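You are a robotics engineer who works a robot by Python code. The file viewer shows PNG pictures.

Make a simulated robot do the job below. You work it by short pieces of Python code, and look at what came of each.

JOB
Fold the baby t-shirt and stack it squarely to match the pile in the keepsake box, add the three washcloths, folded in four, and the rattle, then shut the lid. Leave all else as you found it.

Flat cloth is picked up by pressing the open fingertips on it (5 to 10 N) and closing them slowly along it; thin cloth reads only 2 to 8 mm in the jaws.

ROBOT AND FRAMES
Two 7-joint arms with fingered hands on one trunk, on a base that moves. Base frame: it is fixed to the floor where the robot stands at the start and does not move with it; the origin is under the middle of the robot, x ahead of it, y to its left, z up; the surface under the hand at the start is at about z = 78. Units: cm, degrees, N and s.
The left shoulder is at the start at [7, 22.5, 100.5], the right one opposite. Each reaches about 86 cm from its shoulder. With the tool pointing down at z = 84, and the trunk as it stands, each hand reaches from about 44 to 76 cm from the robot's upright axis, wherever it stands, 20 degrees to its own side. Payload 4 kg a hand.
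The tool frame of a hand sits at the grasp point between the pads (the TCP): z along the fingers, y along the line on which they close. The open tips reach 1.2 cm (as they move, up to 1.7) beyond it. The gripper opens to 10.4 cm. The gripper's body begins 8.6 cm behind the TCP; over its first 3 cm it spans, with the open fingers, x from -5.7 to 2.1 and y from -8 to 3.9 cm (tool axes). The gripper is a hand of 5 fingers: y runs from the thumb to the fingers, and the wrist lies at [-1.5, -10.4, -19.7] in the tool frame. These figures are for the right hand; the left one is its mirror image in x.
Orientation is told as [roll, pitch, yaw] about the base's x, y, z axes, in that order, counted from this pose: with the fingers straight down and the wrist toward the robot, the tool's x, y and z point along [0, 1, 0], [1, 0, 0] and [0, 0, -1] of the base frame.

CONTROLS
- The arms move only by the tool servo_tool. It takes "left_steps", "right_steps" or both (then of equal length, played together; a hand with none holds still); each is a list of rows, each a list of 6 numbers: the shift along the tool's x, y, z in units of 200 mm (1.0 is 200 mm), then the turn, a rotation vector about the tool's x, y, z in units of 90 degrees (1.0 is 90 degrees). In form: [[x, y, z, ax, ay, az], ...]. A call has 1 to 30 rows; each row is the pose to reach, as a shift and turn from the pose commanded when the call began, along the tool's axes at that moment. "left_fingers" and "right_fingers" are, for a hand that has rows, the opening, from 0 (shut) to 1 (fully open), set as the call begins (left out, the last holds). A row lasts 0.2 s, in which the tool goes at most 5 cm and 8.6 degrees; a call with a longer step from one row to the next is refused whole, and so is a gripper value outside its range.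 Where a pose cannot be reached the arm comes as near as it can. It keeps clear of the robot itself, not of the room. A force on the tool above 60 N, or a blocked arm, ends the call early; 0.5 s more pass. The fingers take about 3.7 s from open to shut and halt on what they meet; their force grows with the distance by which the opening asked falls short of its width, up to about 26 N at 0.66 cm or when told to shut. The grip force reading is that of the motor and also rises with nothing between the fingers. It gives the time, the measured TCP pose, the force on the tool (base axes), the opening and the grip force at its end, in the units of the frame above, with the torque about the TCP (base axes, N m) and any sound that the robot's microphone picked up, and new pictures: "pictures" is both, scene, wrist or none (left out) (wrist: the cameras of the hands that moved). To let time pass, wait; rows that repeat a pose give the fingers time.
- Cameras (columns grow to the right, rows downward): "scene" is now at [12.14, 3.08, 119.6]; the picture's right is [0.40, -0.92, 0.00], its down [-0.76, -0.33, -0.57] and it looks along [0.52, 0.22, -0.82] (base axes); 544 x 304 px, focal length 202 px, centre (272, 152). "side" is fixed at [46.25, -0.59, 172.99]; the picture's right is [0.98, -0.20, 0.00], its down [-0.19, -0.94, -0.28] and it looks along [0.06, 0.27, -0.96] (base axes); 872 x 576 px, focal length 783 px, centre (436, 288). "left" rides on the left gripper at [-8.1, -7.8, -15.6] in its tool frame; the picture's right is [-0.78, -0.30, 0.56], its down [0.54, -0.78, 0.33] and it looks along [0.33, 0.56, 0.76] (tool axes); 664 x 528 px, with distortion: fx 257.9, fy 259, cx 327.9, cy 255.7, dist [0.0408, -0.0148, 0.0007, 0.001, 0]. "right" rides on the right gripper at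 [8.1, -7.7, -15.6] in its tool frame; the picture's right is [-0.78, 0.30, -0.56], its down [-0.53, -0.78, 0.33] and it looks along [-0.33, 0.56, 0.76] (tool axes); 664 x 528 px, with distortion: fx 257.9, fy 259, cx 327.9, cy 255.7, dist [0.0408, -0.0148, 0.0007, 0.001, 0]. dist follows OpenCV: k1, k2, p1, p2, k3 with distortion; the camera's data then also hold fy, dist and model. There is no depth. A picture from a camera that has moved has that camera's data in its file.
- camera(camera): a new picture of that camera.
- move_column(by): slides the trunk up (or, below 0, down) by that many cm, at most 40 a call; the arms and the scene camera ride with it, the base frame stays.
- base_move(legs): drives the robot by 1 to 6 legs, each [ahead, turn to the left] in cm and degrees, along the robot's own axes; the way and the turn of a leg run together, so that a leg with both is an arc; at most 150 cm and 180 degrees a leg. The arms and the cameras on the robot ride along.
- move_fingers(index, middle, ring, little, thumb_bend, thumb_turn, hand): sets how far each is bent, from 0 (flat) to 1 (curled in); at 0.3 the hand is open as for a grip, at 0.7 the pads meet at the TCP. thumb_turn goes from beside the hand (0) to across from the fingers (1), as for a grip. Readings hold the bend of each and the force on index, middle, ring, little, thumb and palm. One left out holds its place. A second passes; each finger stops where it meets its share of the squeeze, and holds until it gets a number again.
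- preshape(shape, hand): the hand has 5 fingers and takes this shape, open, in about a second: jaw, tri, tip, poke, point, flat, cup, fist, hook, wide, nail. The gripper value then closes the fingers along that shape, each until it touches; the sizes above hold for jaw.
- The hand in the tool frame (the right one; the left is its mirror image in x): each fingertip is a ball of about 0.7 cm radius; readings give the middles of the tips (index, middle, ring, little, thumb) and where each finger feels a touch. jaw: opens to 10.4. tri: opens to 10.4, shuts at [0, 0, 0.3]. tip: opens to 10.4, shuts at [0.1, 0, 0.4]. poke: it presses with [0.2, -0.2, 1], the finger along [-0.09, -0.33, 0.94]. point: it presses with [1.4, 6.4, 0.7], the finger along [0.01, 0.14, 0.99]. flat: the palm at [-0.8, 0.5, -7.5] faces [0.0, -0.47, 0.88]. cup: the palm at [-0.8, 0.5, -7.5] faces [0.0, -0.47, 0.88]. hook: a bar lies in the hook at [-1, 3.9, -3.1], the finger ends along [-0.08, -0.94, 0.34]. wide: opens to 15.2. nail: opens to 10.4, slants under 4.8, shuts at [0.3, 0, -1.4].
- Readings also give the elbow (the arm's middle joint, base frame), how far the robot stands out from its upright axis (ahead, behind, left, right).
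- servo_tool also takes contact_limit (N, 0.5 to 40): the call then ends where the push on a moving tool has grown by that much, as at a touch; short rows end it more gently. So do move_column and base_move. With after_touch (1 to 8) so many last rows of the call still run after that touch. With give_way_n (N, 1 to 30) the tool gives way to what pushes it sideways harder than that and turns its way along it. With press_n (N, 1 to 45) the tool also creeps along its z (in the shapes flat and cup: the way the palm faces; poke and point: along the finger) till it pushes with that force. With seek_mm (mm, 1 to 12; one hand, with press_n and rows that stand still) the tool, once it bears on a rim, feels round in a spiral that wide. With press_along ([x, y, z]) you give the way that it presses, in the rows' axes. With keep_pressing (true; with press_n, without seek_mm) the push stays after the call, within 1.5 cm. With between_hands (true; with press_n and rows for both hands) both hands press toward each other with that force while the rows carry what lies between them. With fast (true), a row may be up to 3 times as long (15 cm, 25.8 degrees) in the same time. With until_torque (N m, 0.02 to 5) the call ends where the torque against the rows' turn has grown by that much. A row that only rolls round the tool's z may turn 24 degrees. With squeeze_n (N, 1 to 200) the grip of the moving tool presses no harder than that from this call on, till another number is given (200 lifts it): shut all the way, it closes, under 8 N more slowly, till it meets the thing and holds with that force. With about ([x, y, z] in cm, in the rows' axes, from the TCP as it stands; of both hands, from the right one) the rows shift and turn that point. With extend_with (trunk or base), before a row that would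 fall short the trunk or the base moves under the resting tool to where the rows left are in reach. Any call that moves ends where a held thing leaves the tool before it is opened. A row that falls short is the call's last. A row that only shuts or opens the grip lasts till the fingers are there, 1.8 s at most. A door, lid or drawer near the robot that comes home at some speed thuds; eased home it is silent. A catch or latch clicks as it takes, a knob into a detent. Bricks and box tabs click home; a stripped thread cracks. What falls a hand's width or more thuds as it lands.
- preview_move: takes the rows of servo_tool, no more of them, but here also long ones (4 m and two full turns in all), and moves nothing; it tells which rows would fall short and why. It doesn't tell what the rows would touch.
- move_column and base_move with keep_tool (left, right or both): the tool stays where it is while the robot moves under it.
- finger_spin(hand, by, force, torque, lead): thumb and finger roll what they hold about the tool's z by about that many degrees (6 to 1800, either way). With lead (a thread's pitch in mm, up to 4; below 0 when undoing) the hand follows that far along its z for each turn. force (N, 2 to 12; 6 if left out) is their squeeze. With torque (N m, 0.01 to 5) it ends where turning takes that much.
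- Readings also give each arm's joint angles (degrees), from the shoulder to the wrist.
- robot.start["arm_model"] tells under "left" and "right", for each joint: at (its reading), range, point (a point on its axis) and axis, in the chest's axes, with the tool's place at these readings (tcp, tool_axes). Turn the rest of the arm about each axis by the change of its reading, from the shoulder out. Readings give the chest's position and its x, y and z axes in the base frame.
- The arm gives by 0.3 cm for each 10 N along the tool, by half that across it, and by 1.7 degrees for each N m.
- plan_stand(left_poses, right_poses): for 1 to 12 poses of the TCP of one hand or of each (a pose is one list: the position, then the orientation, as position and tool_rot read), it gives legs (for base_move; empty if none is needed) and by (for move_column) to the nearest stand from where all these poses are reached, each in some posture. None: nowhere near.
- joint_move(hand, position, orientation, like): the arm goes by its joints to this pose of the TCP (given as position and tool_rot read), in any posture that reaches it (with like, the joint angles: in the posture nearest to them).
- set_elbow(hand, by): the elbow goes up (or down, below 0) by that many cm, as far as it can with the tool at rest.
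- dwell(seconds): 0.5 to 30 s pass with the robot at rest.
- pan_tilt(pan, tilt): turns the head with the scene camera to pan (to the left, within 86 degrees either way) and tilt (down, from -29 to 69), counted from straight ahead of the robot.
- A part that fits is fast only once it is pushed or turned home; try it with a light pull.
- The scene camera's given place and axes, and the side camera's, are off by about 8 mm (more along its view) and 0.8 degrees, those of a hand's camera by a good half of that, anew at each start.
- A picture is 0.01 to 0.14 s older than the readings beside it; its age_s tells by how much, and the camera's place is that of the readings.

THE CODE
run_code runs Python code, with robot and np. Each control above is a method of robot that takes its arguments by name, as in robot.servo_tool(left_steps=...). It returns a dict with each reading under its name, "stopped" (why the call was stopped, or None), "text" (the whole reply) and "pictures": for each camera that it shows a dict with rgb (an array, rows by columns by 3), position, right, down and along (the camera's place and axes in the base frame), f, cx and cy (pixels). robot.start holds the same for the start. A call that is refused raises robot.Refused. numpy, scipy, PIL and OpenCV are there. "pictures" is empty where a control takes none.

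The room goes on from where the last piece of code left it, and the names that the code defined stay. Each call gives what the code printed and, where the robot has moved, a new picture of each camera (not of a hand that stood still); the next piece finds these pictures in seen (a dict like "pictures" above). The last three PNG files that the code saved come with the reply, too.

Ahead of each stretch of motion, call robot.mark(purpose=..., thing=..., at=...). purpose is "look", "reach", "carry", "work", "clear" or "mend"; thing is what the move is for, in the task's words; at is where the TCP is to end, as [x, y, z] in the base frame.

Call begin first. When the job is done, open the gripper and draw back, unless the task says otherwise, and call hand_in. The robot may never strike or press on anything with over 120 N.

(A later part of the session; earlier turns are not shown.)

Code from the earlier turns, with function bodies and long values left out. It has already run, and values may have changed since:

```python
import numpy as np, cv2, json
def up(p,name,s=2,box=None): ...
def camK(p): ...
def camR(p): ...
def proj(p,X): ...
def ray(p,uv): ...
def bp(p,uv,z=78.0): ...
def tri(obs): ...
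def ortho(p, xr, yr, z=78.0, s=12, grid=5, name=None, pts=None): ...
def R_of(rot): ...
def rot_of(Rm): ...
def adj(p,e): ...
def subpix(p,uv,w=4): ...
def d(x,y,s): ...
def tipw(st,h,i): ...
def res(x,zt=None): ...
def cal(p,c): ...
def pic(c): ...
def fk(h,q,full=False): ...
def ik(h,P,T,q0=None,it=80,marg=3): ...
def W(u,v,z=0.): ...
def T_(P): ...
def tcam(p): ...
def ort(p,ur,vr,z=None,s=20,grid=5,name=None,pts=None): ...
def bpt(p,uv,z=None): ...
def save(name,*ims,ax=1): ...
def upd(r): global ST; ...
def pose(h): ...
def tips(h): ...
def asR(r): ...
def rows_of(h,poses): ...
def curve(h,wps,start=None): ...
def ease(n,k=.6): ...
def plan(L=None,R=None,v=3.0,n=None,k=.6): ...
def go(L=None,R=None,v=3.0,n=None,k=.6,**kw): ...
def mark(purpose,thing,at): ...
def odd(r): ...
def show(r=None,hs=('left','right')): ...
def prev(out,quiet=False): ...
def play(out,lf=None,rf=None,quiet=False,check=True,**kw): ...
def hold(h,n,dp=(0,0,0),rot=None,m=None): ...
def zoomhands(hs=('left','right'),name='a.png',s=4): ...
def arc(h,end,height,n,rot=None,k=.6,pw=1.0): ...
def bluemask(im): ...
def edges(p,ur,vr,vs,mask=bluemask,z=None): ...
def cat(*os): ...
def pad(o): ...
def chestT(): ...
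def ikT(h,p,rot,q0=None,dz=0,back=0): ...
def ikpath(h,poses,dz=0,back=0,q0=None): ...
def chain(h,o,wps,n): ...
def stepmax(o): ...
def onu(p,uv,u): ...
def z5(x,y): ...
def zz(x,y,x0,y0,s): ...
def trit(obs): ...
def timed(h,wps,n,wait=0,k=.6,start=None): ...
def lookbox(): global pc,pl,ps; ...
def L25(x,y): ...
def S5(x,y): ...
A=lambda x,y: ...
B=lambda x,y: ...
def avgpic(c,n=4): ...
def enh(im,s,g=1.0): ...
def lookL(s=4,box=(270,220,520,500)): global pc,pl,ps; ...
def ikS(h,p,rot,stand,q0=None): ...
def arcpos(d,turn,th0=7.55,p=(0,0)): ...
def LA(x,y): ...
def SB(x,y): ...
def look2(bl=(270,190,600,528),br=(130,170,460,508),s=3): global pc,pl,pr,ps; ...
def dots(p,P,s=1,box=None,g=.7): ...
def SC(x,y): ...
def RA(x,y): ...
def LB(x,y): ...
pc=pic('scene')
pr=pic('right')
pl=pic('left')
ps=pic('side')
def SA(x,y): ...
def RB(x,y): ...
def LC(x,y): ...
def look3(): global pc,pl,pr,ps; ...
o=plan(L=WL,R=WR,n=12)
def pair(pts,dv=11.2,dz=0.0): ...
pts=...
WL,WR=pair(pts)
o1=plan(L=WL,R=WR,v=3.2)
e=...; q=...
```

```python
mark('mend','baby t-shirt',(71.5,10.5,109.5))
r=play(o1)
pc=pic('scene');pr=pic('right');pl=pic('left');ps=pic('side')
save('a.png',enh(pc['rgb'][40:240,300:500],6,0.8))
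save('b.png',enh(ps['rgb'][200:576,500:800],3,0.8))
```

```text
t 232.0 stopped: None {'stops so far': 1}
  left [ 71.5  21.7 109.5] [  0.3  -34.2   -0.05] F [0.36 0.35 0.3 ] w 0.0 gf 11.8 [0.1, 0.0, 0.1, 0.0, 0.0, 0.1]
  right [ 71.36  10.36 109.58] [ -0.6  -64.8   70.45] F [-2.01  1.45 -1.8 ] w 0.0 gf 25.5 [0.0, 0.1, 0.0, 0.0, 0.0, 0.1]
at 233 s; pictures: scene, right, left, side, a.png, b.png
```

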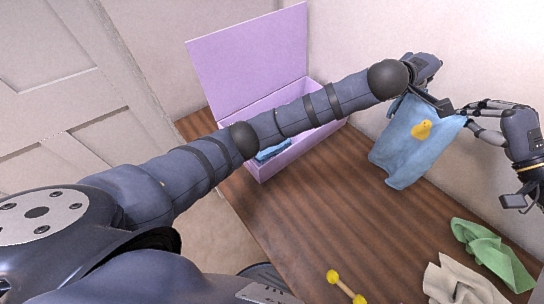

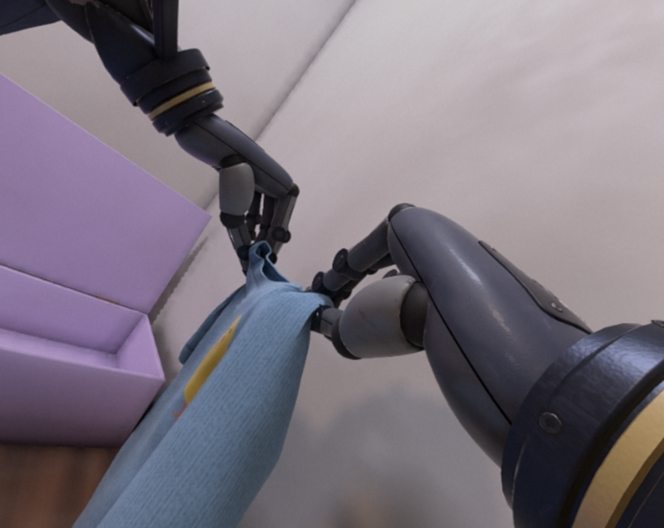

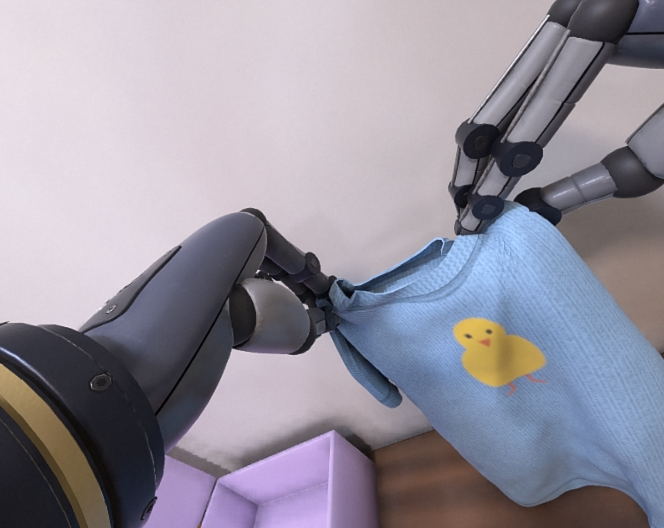

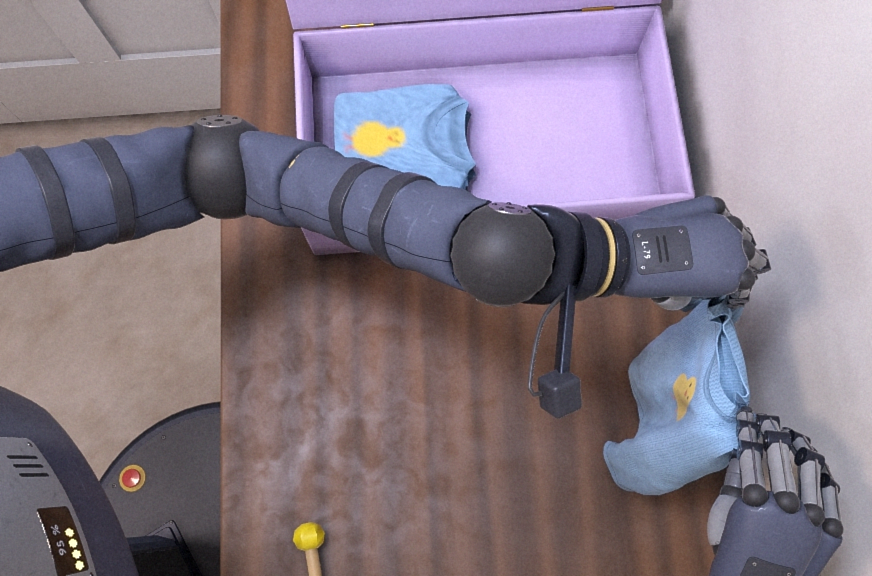

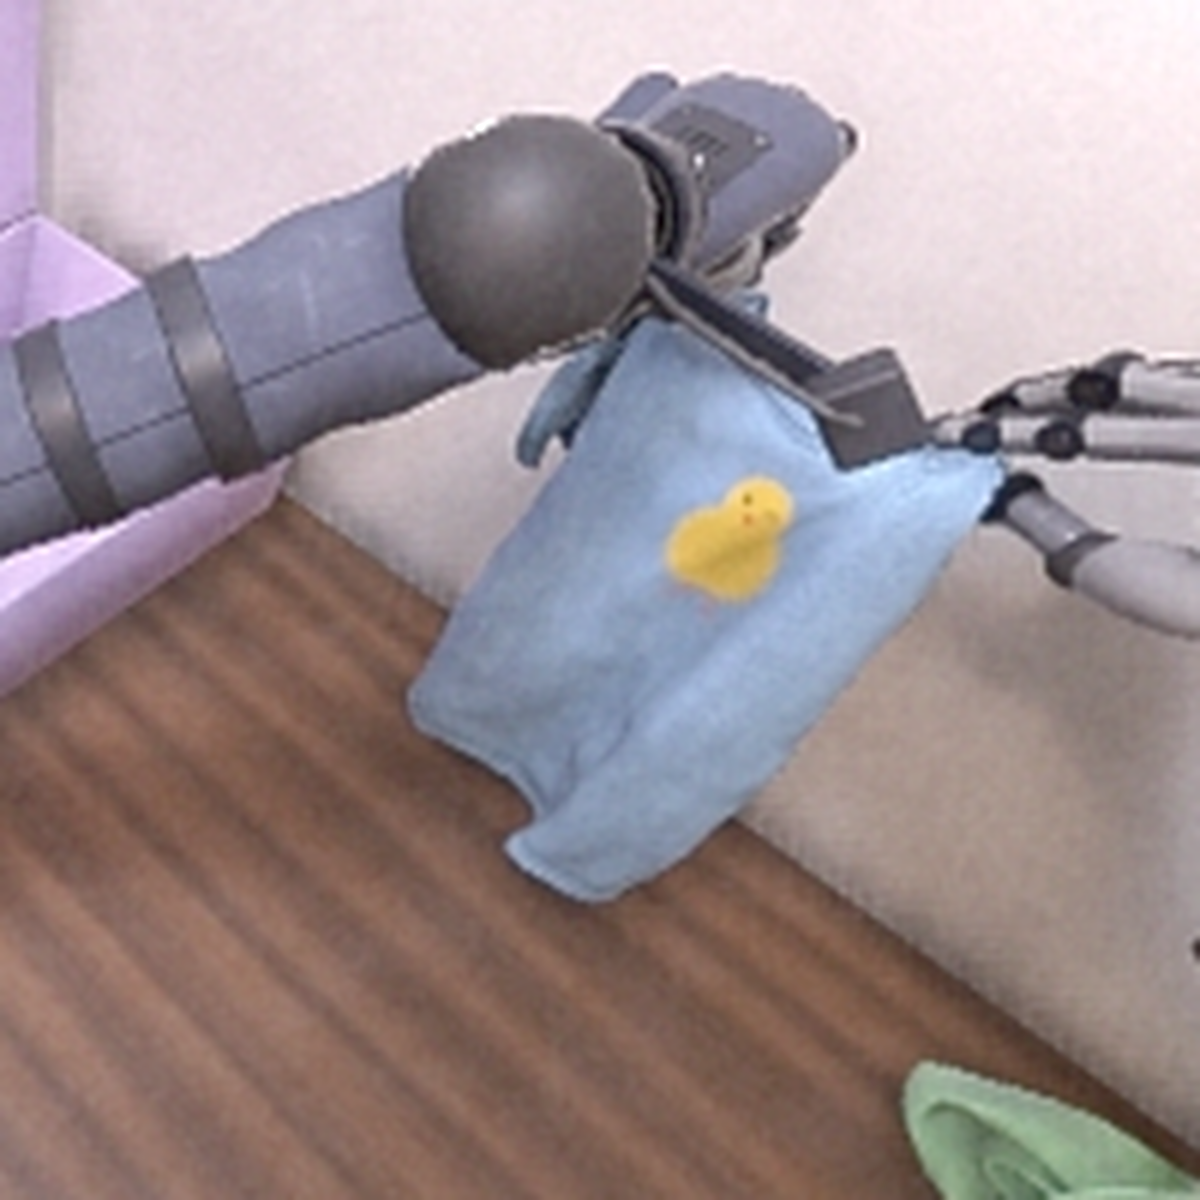

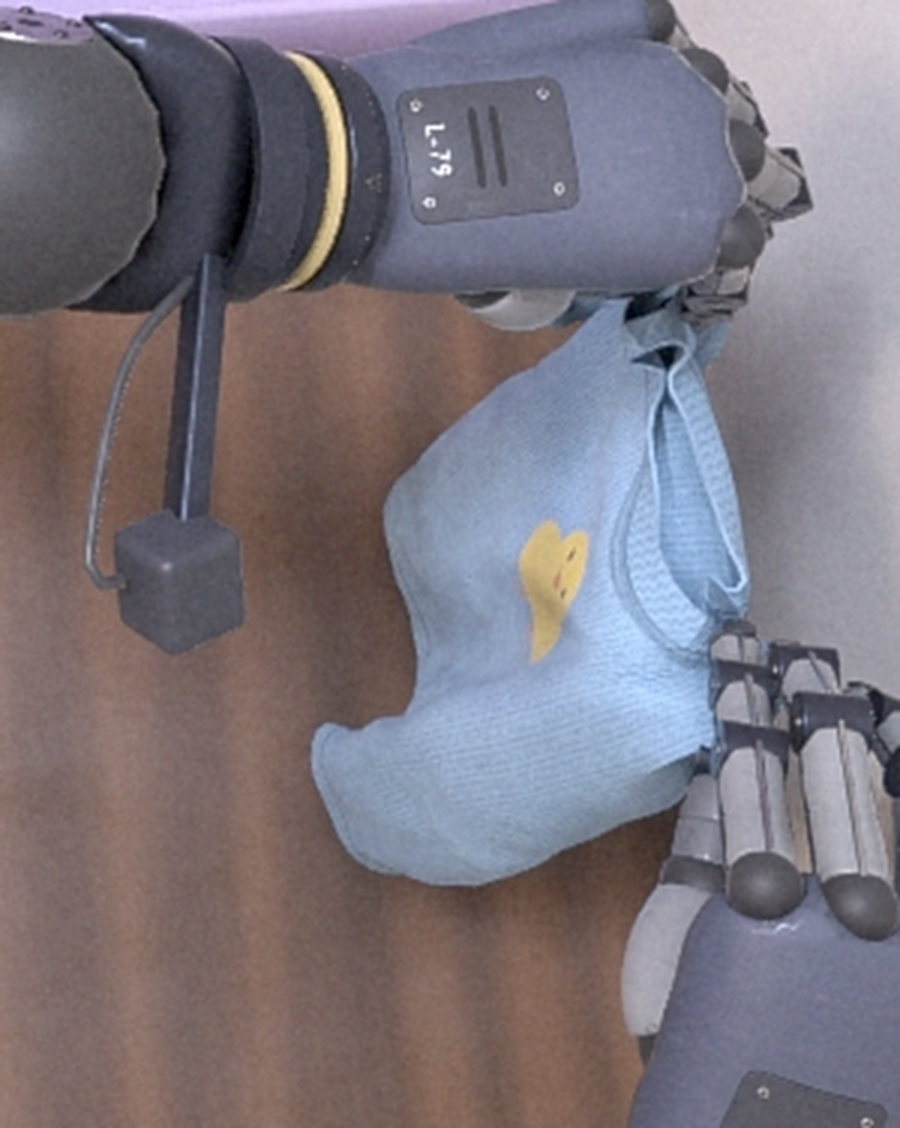

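```python
mark('mend','baby t-shirt',(42.0,10.5,85.5))
pts=[((66,21.7,106.8),[0,-33,0],[0,-63,70]),((58,21.7,99),[0,-30,0],[0,-55,70]),((49,21.7,91),[0,-28,0],[0,-44,69]),((42,21.7,85.5),[0,-26,0],[0,-33,68])]
WL,WR=pair(pts)
r=go(L=WL,R=WR,n=14)
def lookT(ur=(25,80),vr=(-2,40),s=22):
    global pc,pr,pl,ps
    pc=pic('scene');pr=pic('right');pl=pic('left');ps=pic('side')
    ort(ps,ur,vr,z=78.4,s=s,name='a.png')
lookT()
```

```text
t 236.5 stopped: None {'stops so far': 1}
  left [41.89 21.61 85.59] [ -0.5  -26.1    0.15] F [0.06 1.82 0.6 ] w 0.0 gf 11.9 [0.1, 0.0, 0.0, 0.0, 0.1, 0.0]
  right [41.88 10.68 85.61] [  0.3  -33.4   68.05] F [-0.28  2.08 -1.8 ] w 0.0 gf 26.0 [0.0, 0.0, 0.0, 0.0, 0.0, 0.1]
at 237 s; pictures: scene, right, left, side, a.png
```

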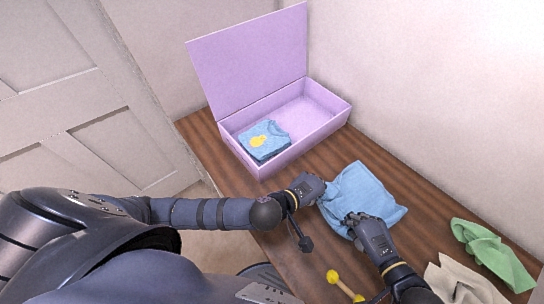

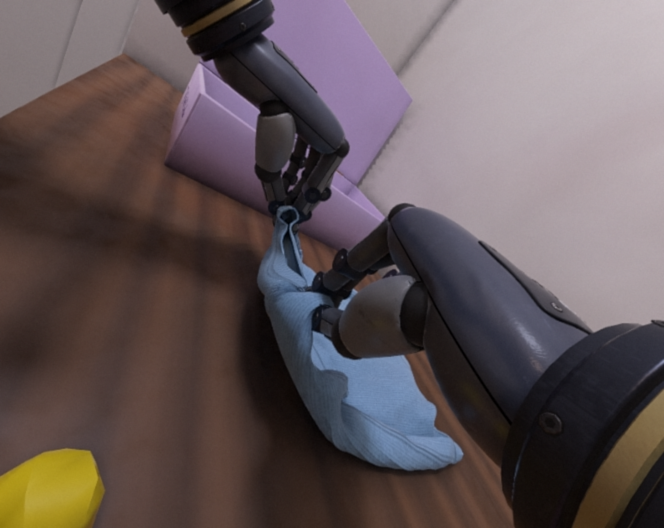

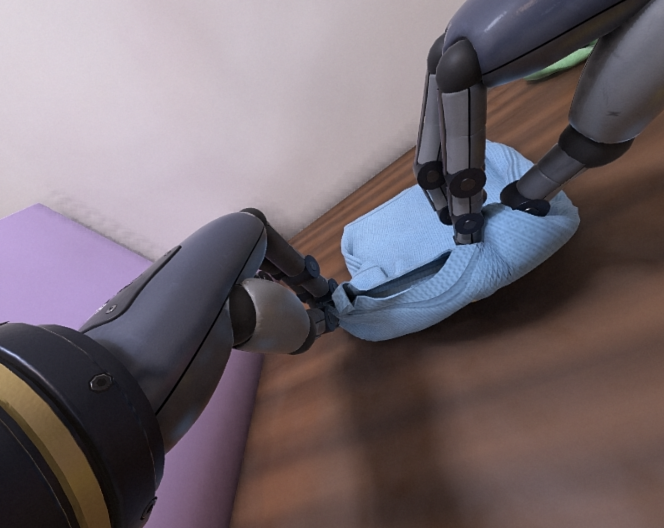

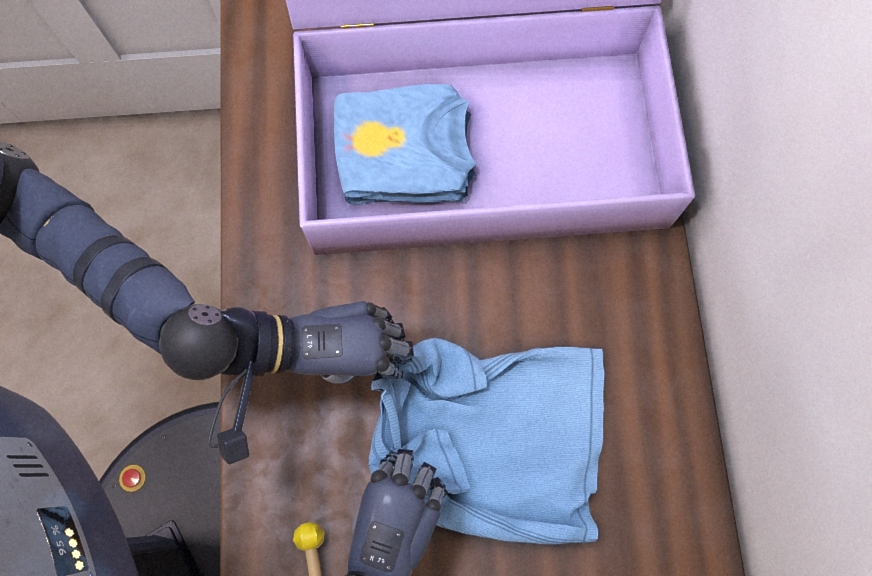

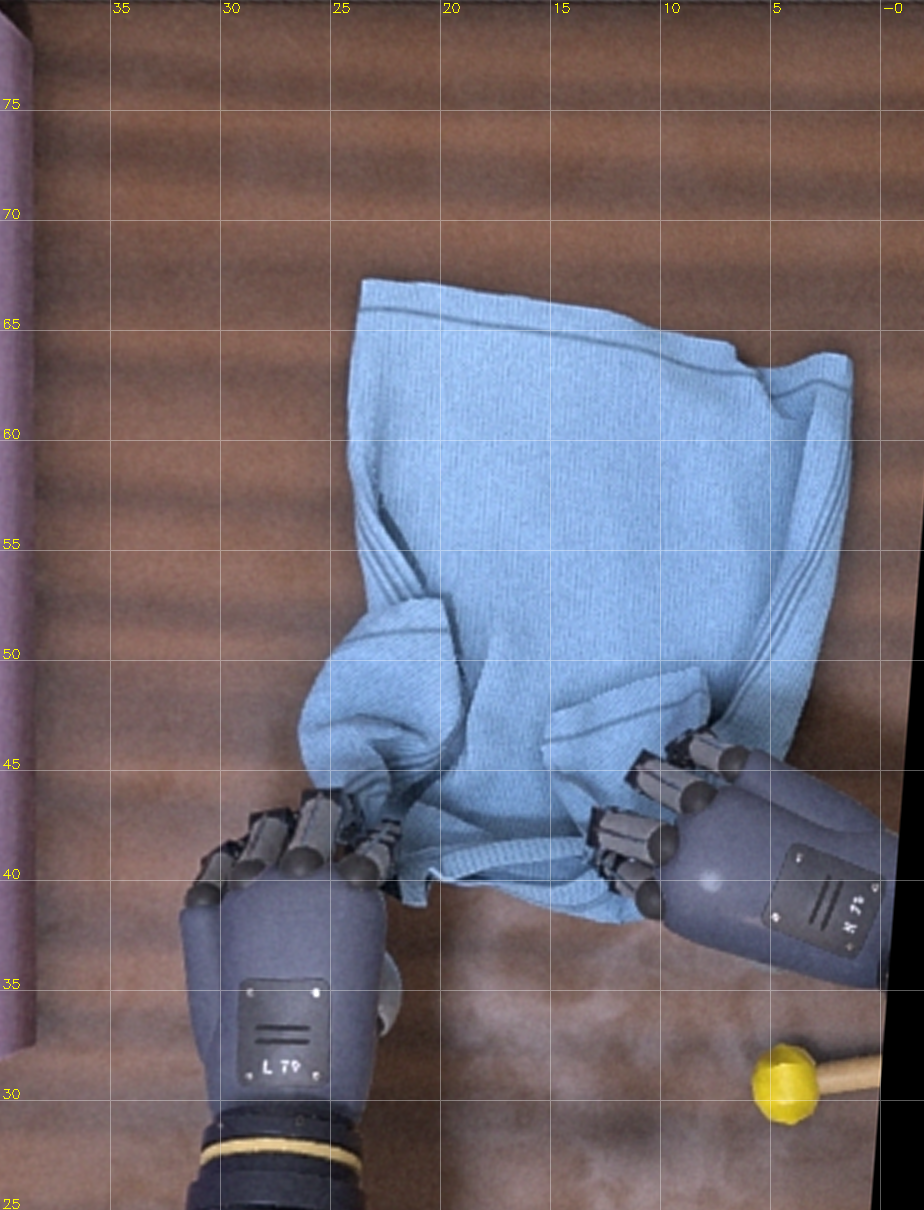

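```python
mark('mend','baby t-shirt',(38.5,20.8,81.0))
pR,RR=pose('right'); pL,RL=pose('left')
oR=timed('right',[((40.3,10.3,85.2),[0,-31,68])],4)
oR+=timed('right',[((41.0,7.0,89.5),[0,-22,70]),((45,3.0,94),[0,-12,72])],6,start=oR[-1])
oL=timed('left',[((41.0,21.4,84.8),[0,-26,-3])],4)
oL+=timed('left',[((38.3,20.8,81.0),[0,-25,-8])],6,start=oL[-1])
r=play({'left':oL,'right':oR},rf=0.33)
lookT()
```

```text
right hand would fall short: row 7, 8, 9, 10 (row 7: joint 4 at its end (1 is at the shoulder); short by 1.0 cm and 2.0 degrees; the last pose is in reach with the trunk moved by 5.0 cm; with extend_with the robot looks for a place from which the rows are in reach)
Traceback (most recent call last):
  File "code113", line 8, in <module>
    r=play({'left':oL,'right':oR},rf=0.33)
  File "code9", line 16, in play
    if check and not prev(out,True): raise RuntimeError('not in reach; nothing moved')
                                     ^^^^^^^^^^^^^^^^^^^^^^^^^^^^^^^^^^^^^^^^^^^^^^^^^
RuntimeError: not in reach; nothing moved
at 237 s; pictures: scene, side
```

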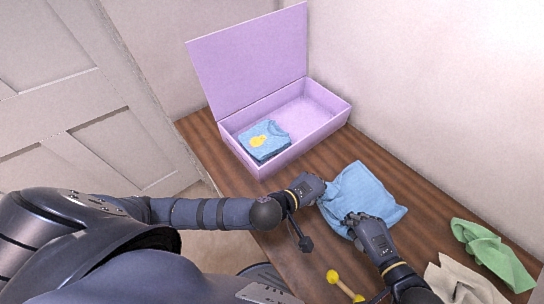

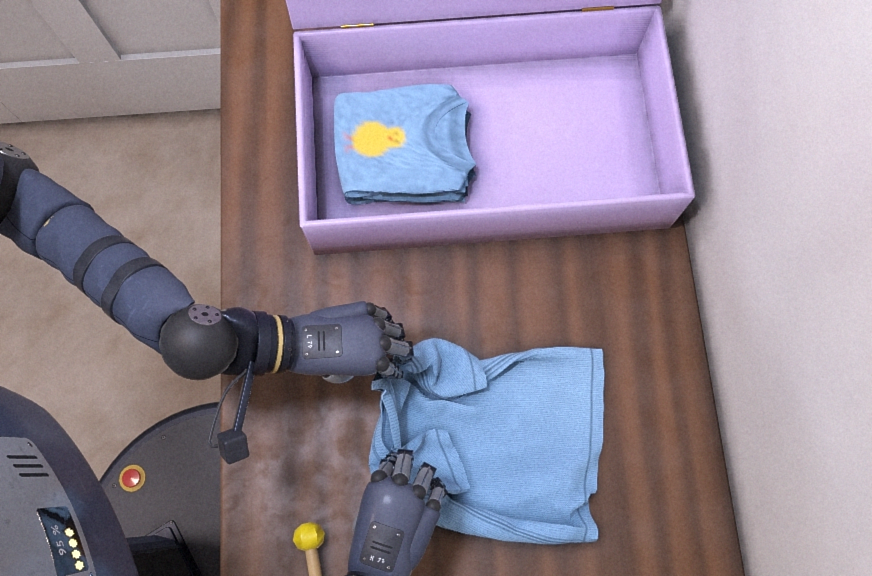

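```python
oR=timed('right',[((40.3,10.3,85.2),[0,-31,68])],4)
oR+=timed('right',[((43.0,8.2,88.0),[0,-24,70]),((55,1.0,90),[0,-8,76])],7,start=oR[-1])
oL=timed('left',[((41.0,21.4,84.8),[0,-26,-3])],4)
oL+=timed('left',[((38.3,20.8,81.0),[0,-25,-8])],7,start=oL[-1])
r=play({'left':oL,'right':oR},rf=0.33)
lookT()
```

```text
t 240.0 stopped: None {'stops so far': 1}
  left [38.36 20.83 81.03] [  0.   -24.8   -7.95] F [0.63 0.59 0.6 ] w 0.0 gf 11.2 [0.1, 0.0, 0.0, 0.0, 0.0, 0.0]
  right [55.    0.97 89.9 ] [-0.1  -7.8  75.65] F [-0.12  1.7  -0.1 ] w 3.55 gf 0.1 [0.0, 0.1, 0.0, 0.1, 0.0, 0.0]
at 240 s; pictures: scene, right, left, side, a.png
```

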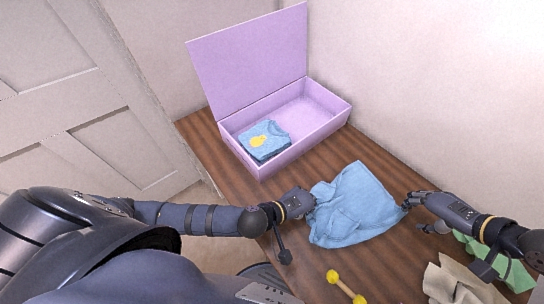

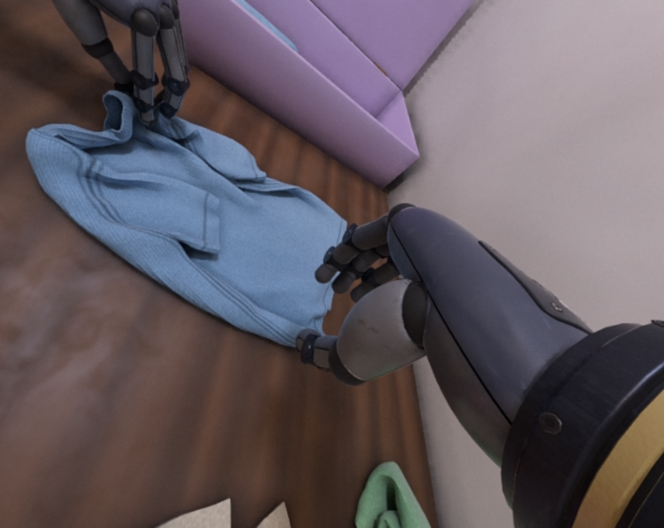

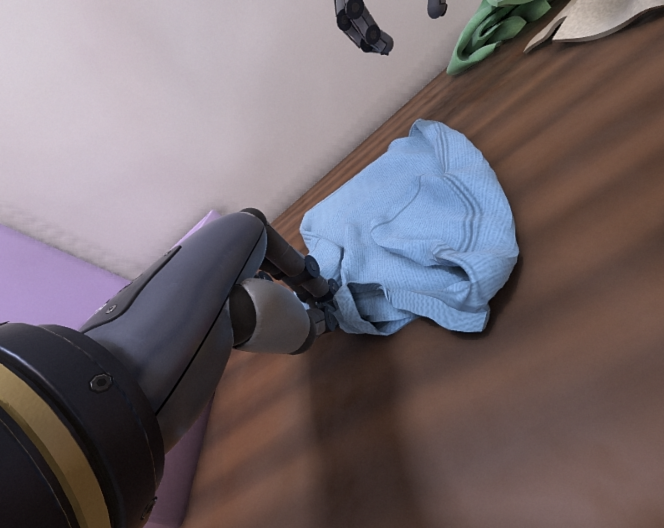

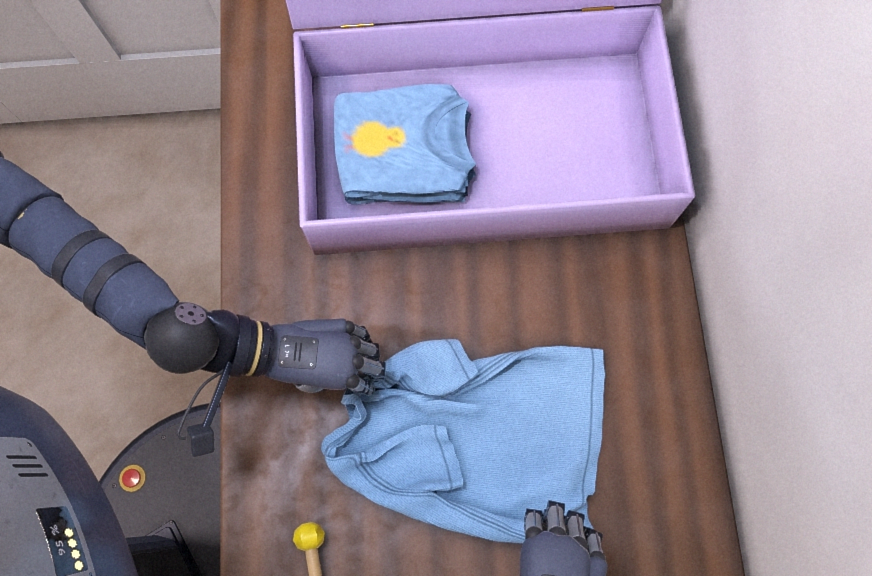

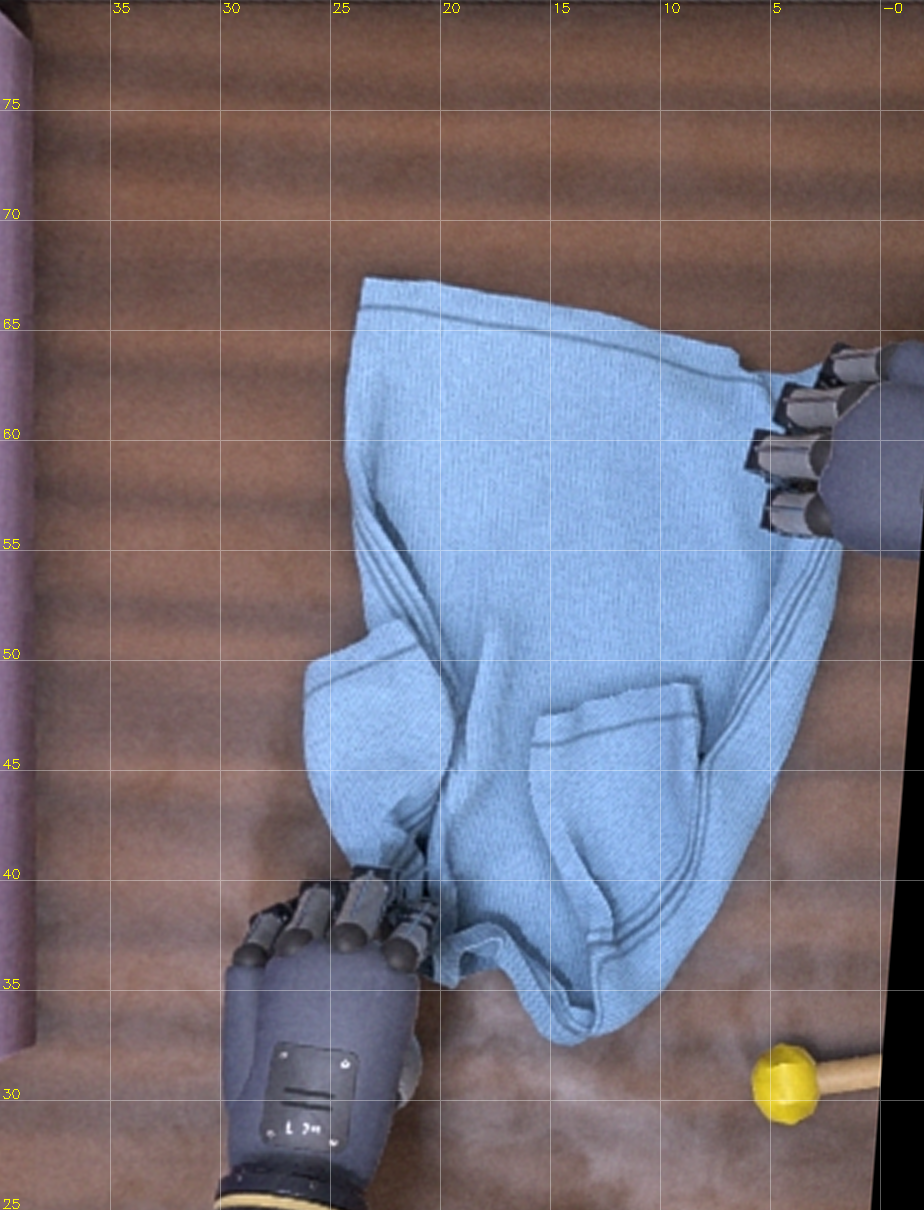

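```python
mark('reach','baby t-shirt',(61.8,2.6,85.0))
oL=timed('left',[((38.0,20.7,81.2),[0,-25,-8])],4)
oL+=timed('left',[((36.3,20.0,84.5),[0,-18,-10]),((36.0,12.8,85.5),[0,-6,-13])],7,start=oL[-1])
oR=timed('right',[((61.8,2.4,85.0),[0,-3,77])],8,wait=3)
r=play({'left':oL,'right':oR},lf=0.2,rf=0.27)
lookT()
save('b.png',enh(pr['rgb'][130:480,100:450],3,0.7))
save('c.png',enh(pl['rgb'][130:500,200:570],3,0.9))
```

```text
t 242.7 stopped: None {'stops so far': 1}
  left [35.9  12.78 85.43] [  0.3   -5.7  -13.35] F [ 0.33  2.06 -0.1 ] w 2.14 gf 0.1 [0.0, 0.0, 0.0, 0.0, 0.1, 0.0]
  right [61.79  2.42 85.05] [ 0.2  -3.   77.05] F [ 0.44  0.46 -1.1 ] w 2.62 gf 0.1 [0.0, 0.0, 0.1, 0.0, 0.1, 0.0]
at 243 s; pictures: scene, right, left, side, a.png, b.png, c.png
```

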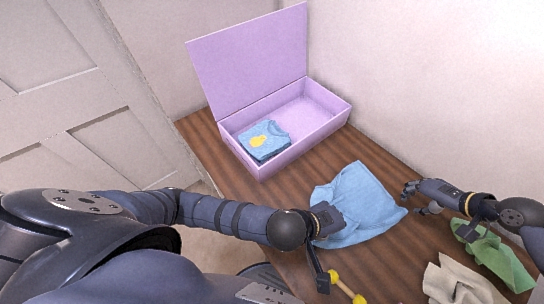

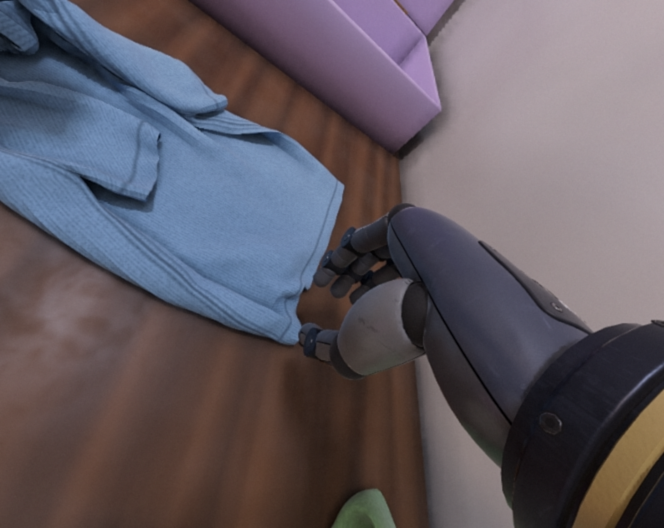

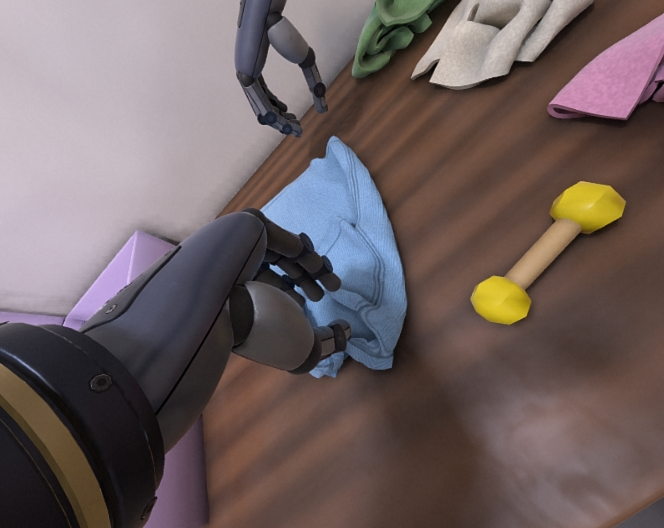

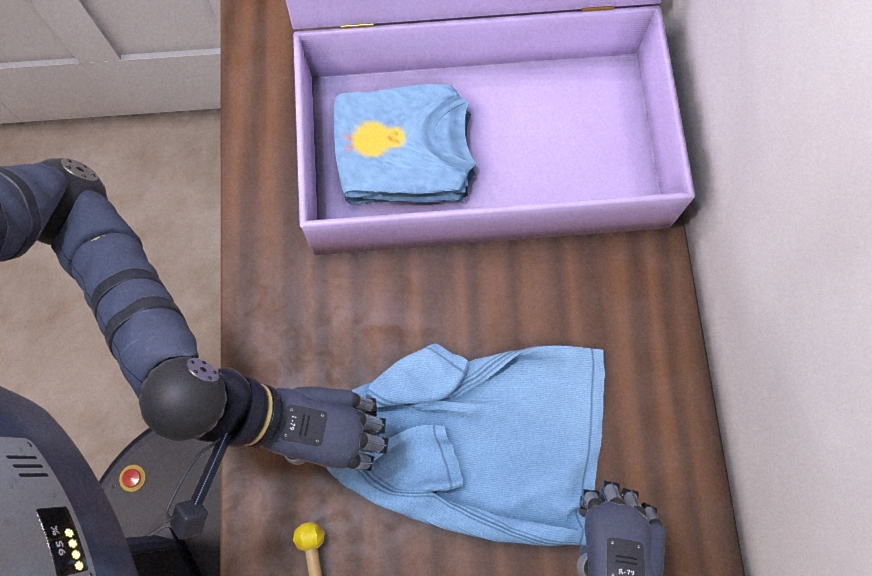

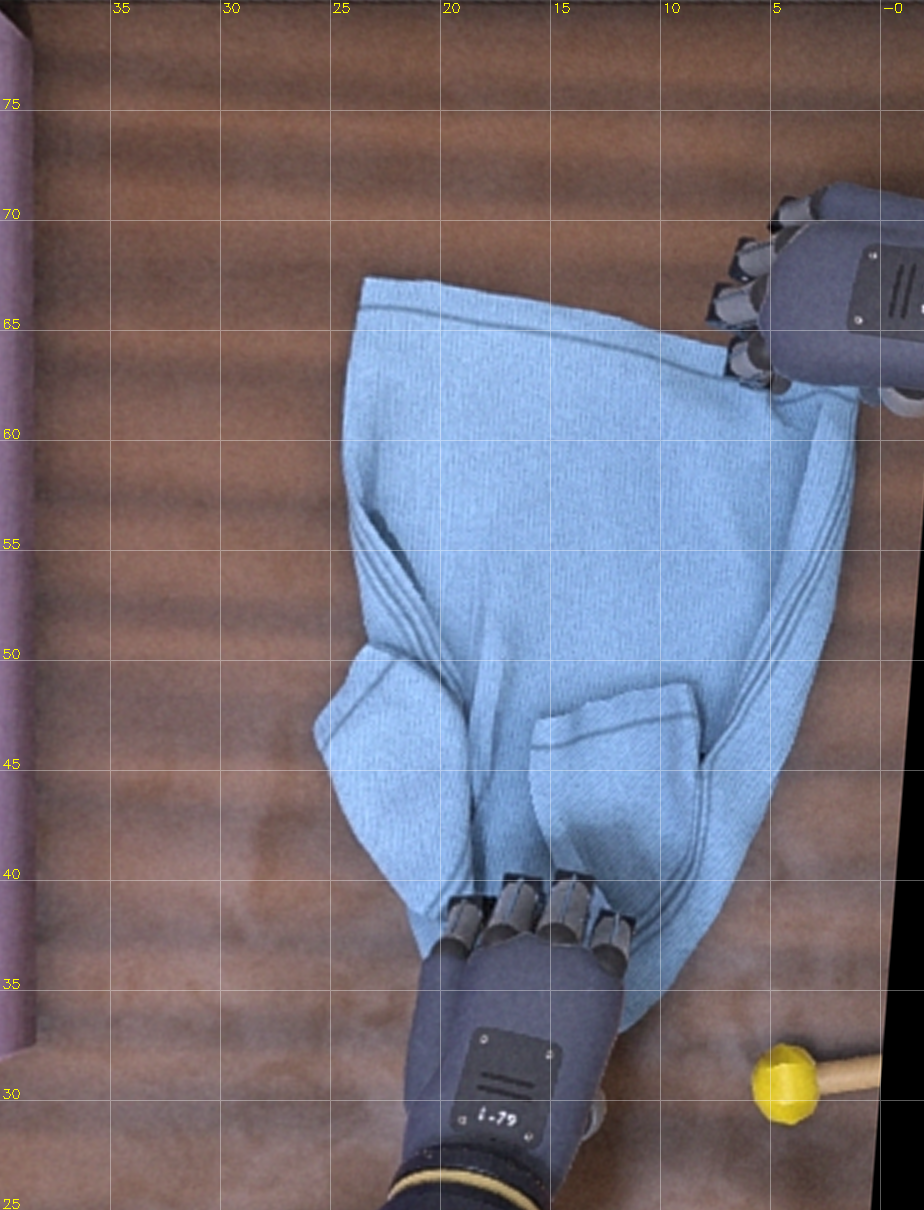

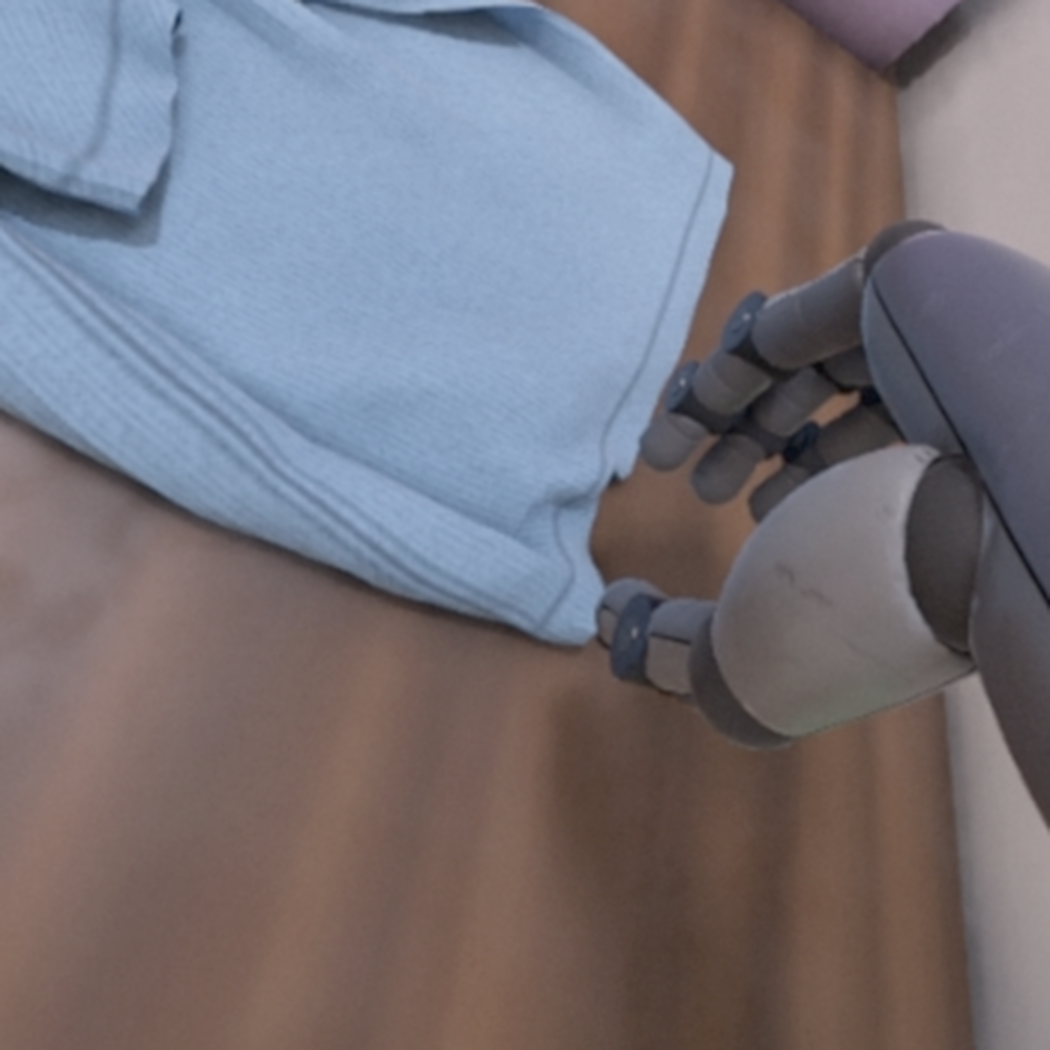

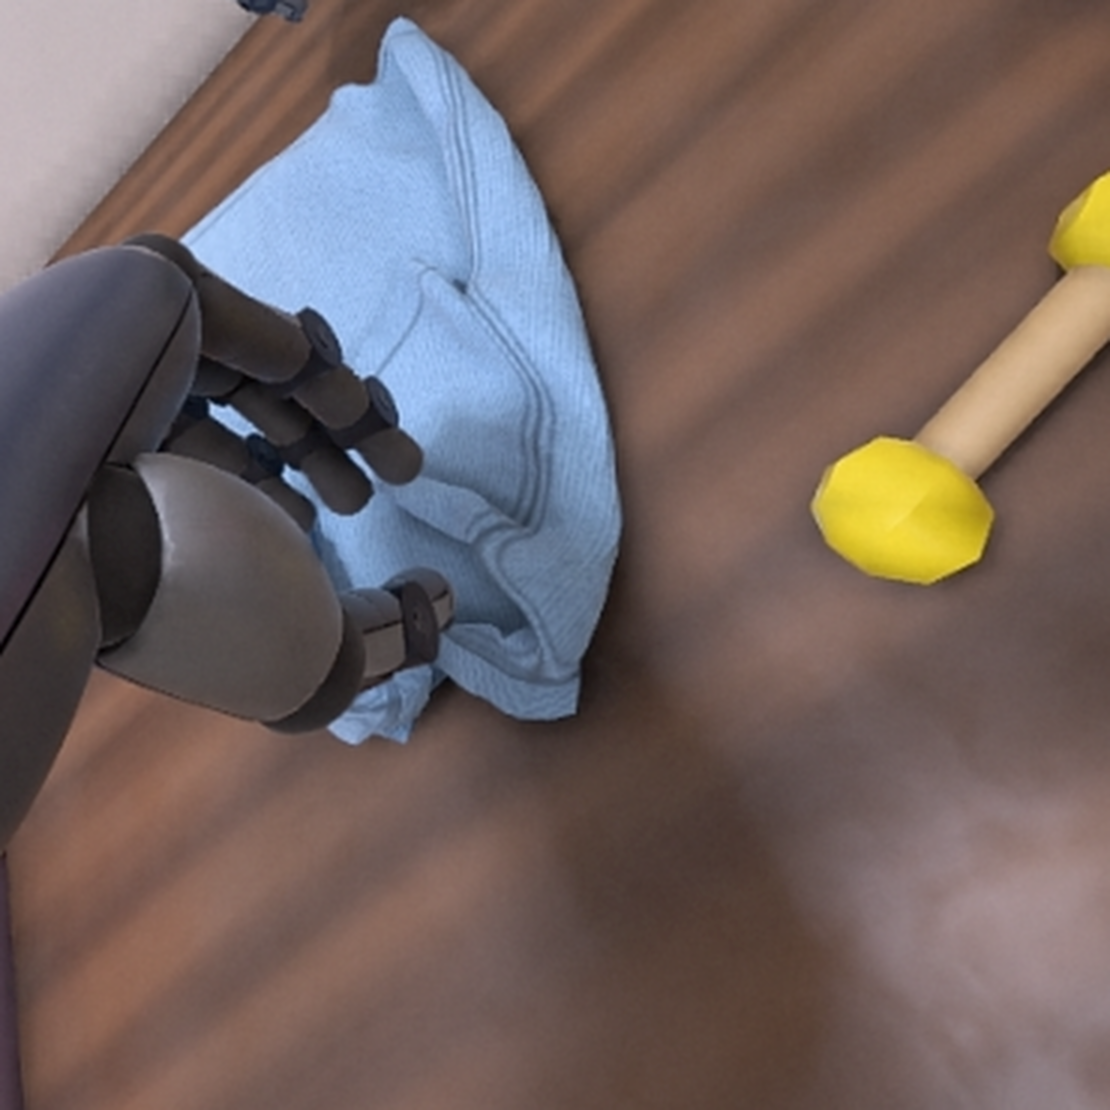

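```python
def RB(x,y): return (pr,zz(x,y,100,130,3))
def LC(x,y): return (pl,zz(x,y,200,130,3))
def SO(x,y,ur=80,vr=40,s=22,z=78.4): return (ps,np.array(proj(tcam(ps),np.array([ur-y/s,vr-x/s,z]))).ravel()[:2])
print('cuff low corner',trit([RB(137,212),SO(693,685)]),trit([LC(418,260),SO(693,685)]),trit([RB(137,212),LC(418,260)]))
print('cuff up corner',trit([RB(178,8),SO(537,715)]))
print('armpit',trit([LC(465,290),SO(703,760)]),trit([(pr,(75,174)),SO(703,760)]))
print('hem r',trit([RB(590,640),LC(400,17)]))
print('seam',trit([RB(450,580),LC(455,95)]))
print('lcuff tip',trit([(pr,(183,60)),SO(313,732)]),'lcuff low',trit([(pr,(227,103)),SO(368,645)]))
ort(pr,(40,68),(-3,27),z=78.6,s=32,name='a.png')
save('b.png',enh(pr['rgb'][40:260,0:300],5,0.7))
```

```text
cuff low corner (array([48.74,  8.44, 79.11]), [[1.8, 0.2], [-0.9, 0.4]]) (array([48.83,  8.53, 79.36]), [[0.3, -0.3], [-0.1, -0.5]]) (array([48.72,  8.44, 79.34]), [[1.7, -1.6], [1.3, -0.3]])
cuff up corner (array([47.25, 15.46, 78.95]), [[3.5, 0.9], [-1.9, 0.8]])
armpit (array([45.46,  8.01, 79.65]), [[-0.0, 0.1], [0.0, 0.0]]) (array([45.2 ,  7.83, 80.19]), [[6.6, 0.1], [-2.2, 1.7]])
hem r (array([63.3 ,  0.9 , 78.95]), [[1.7, -2.5], [1.6, -0.5]])
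seam (array([59.53,  2.02, 76.06]), [[-0.7, 0.9], [-0.7, 0.2]])
lcuff tip (array([46.14, 25.38, 79.46]), [[6.7, 2.8], [-4.6, 1.7]]) lcuff low (array([50.61, 23.07, 79.51]), [[0.2, 0.1], [-0.1, -0.0]])
at 243 s; pictures: a.png, b.png
```

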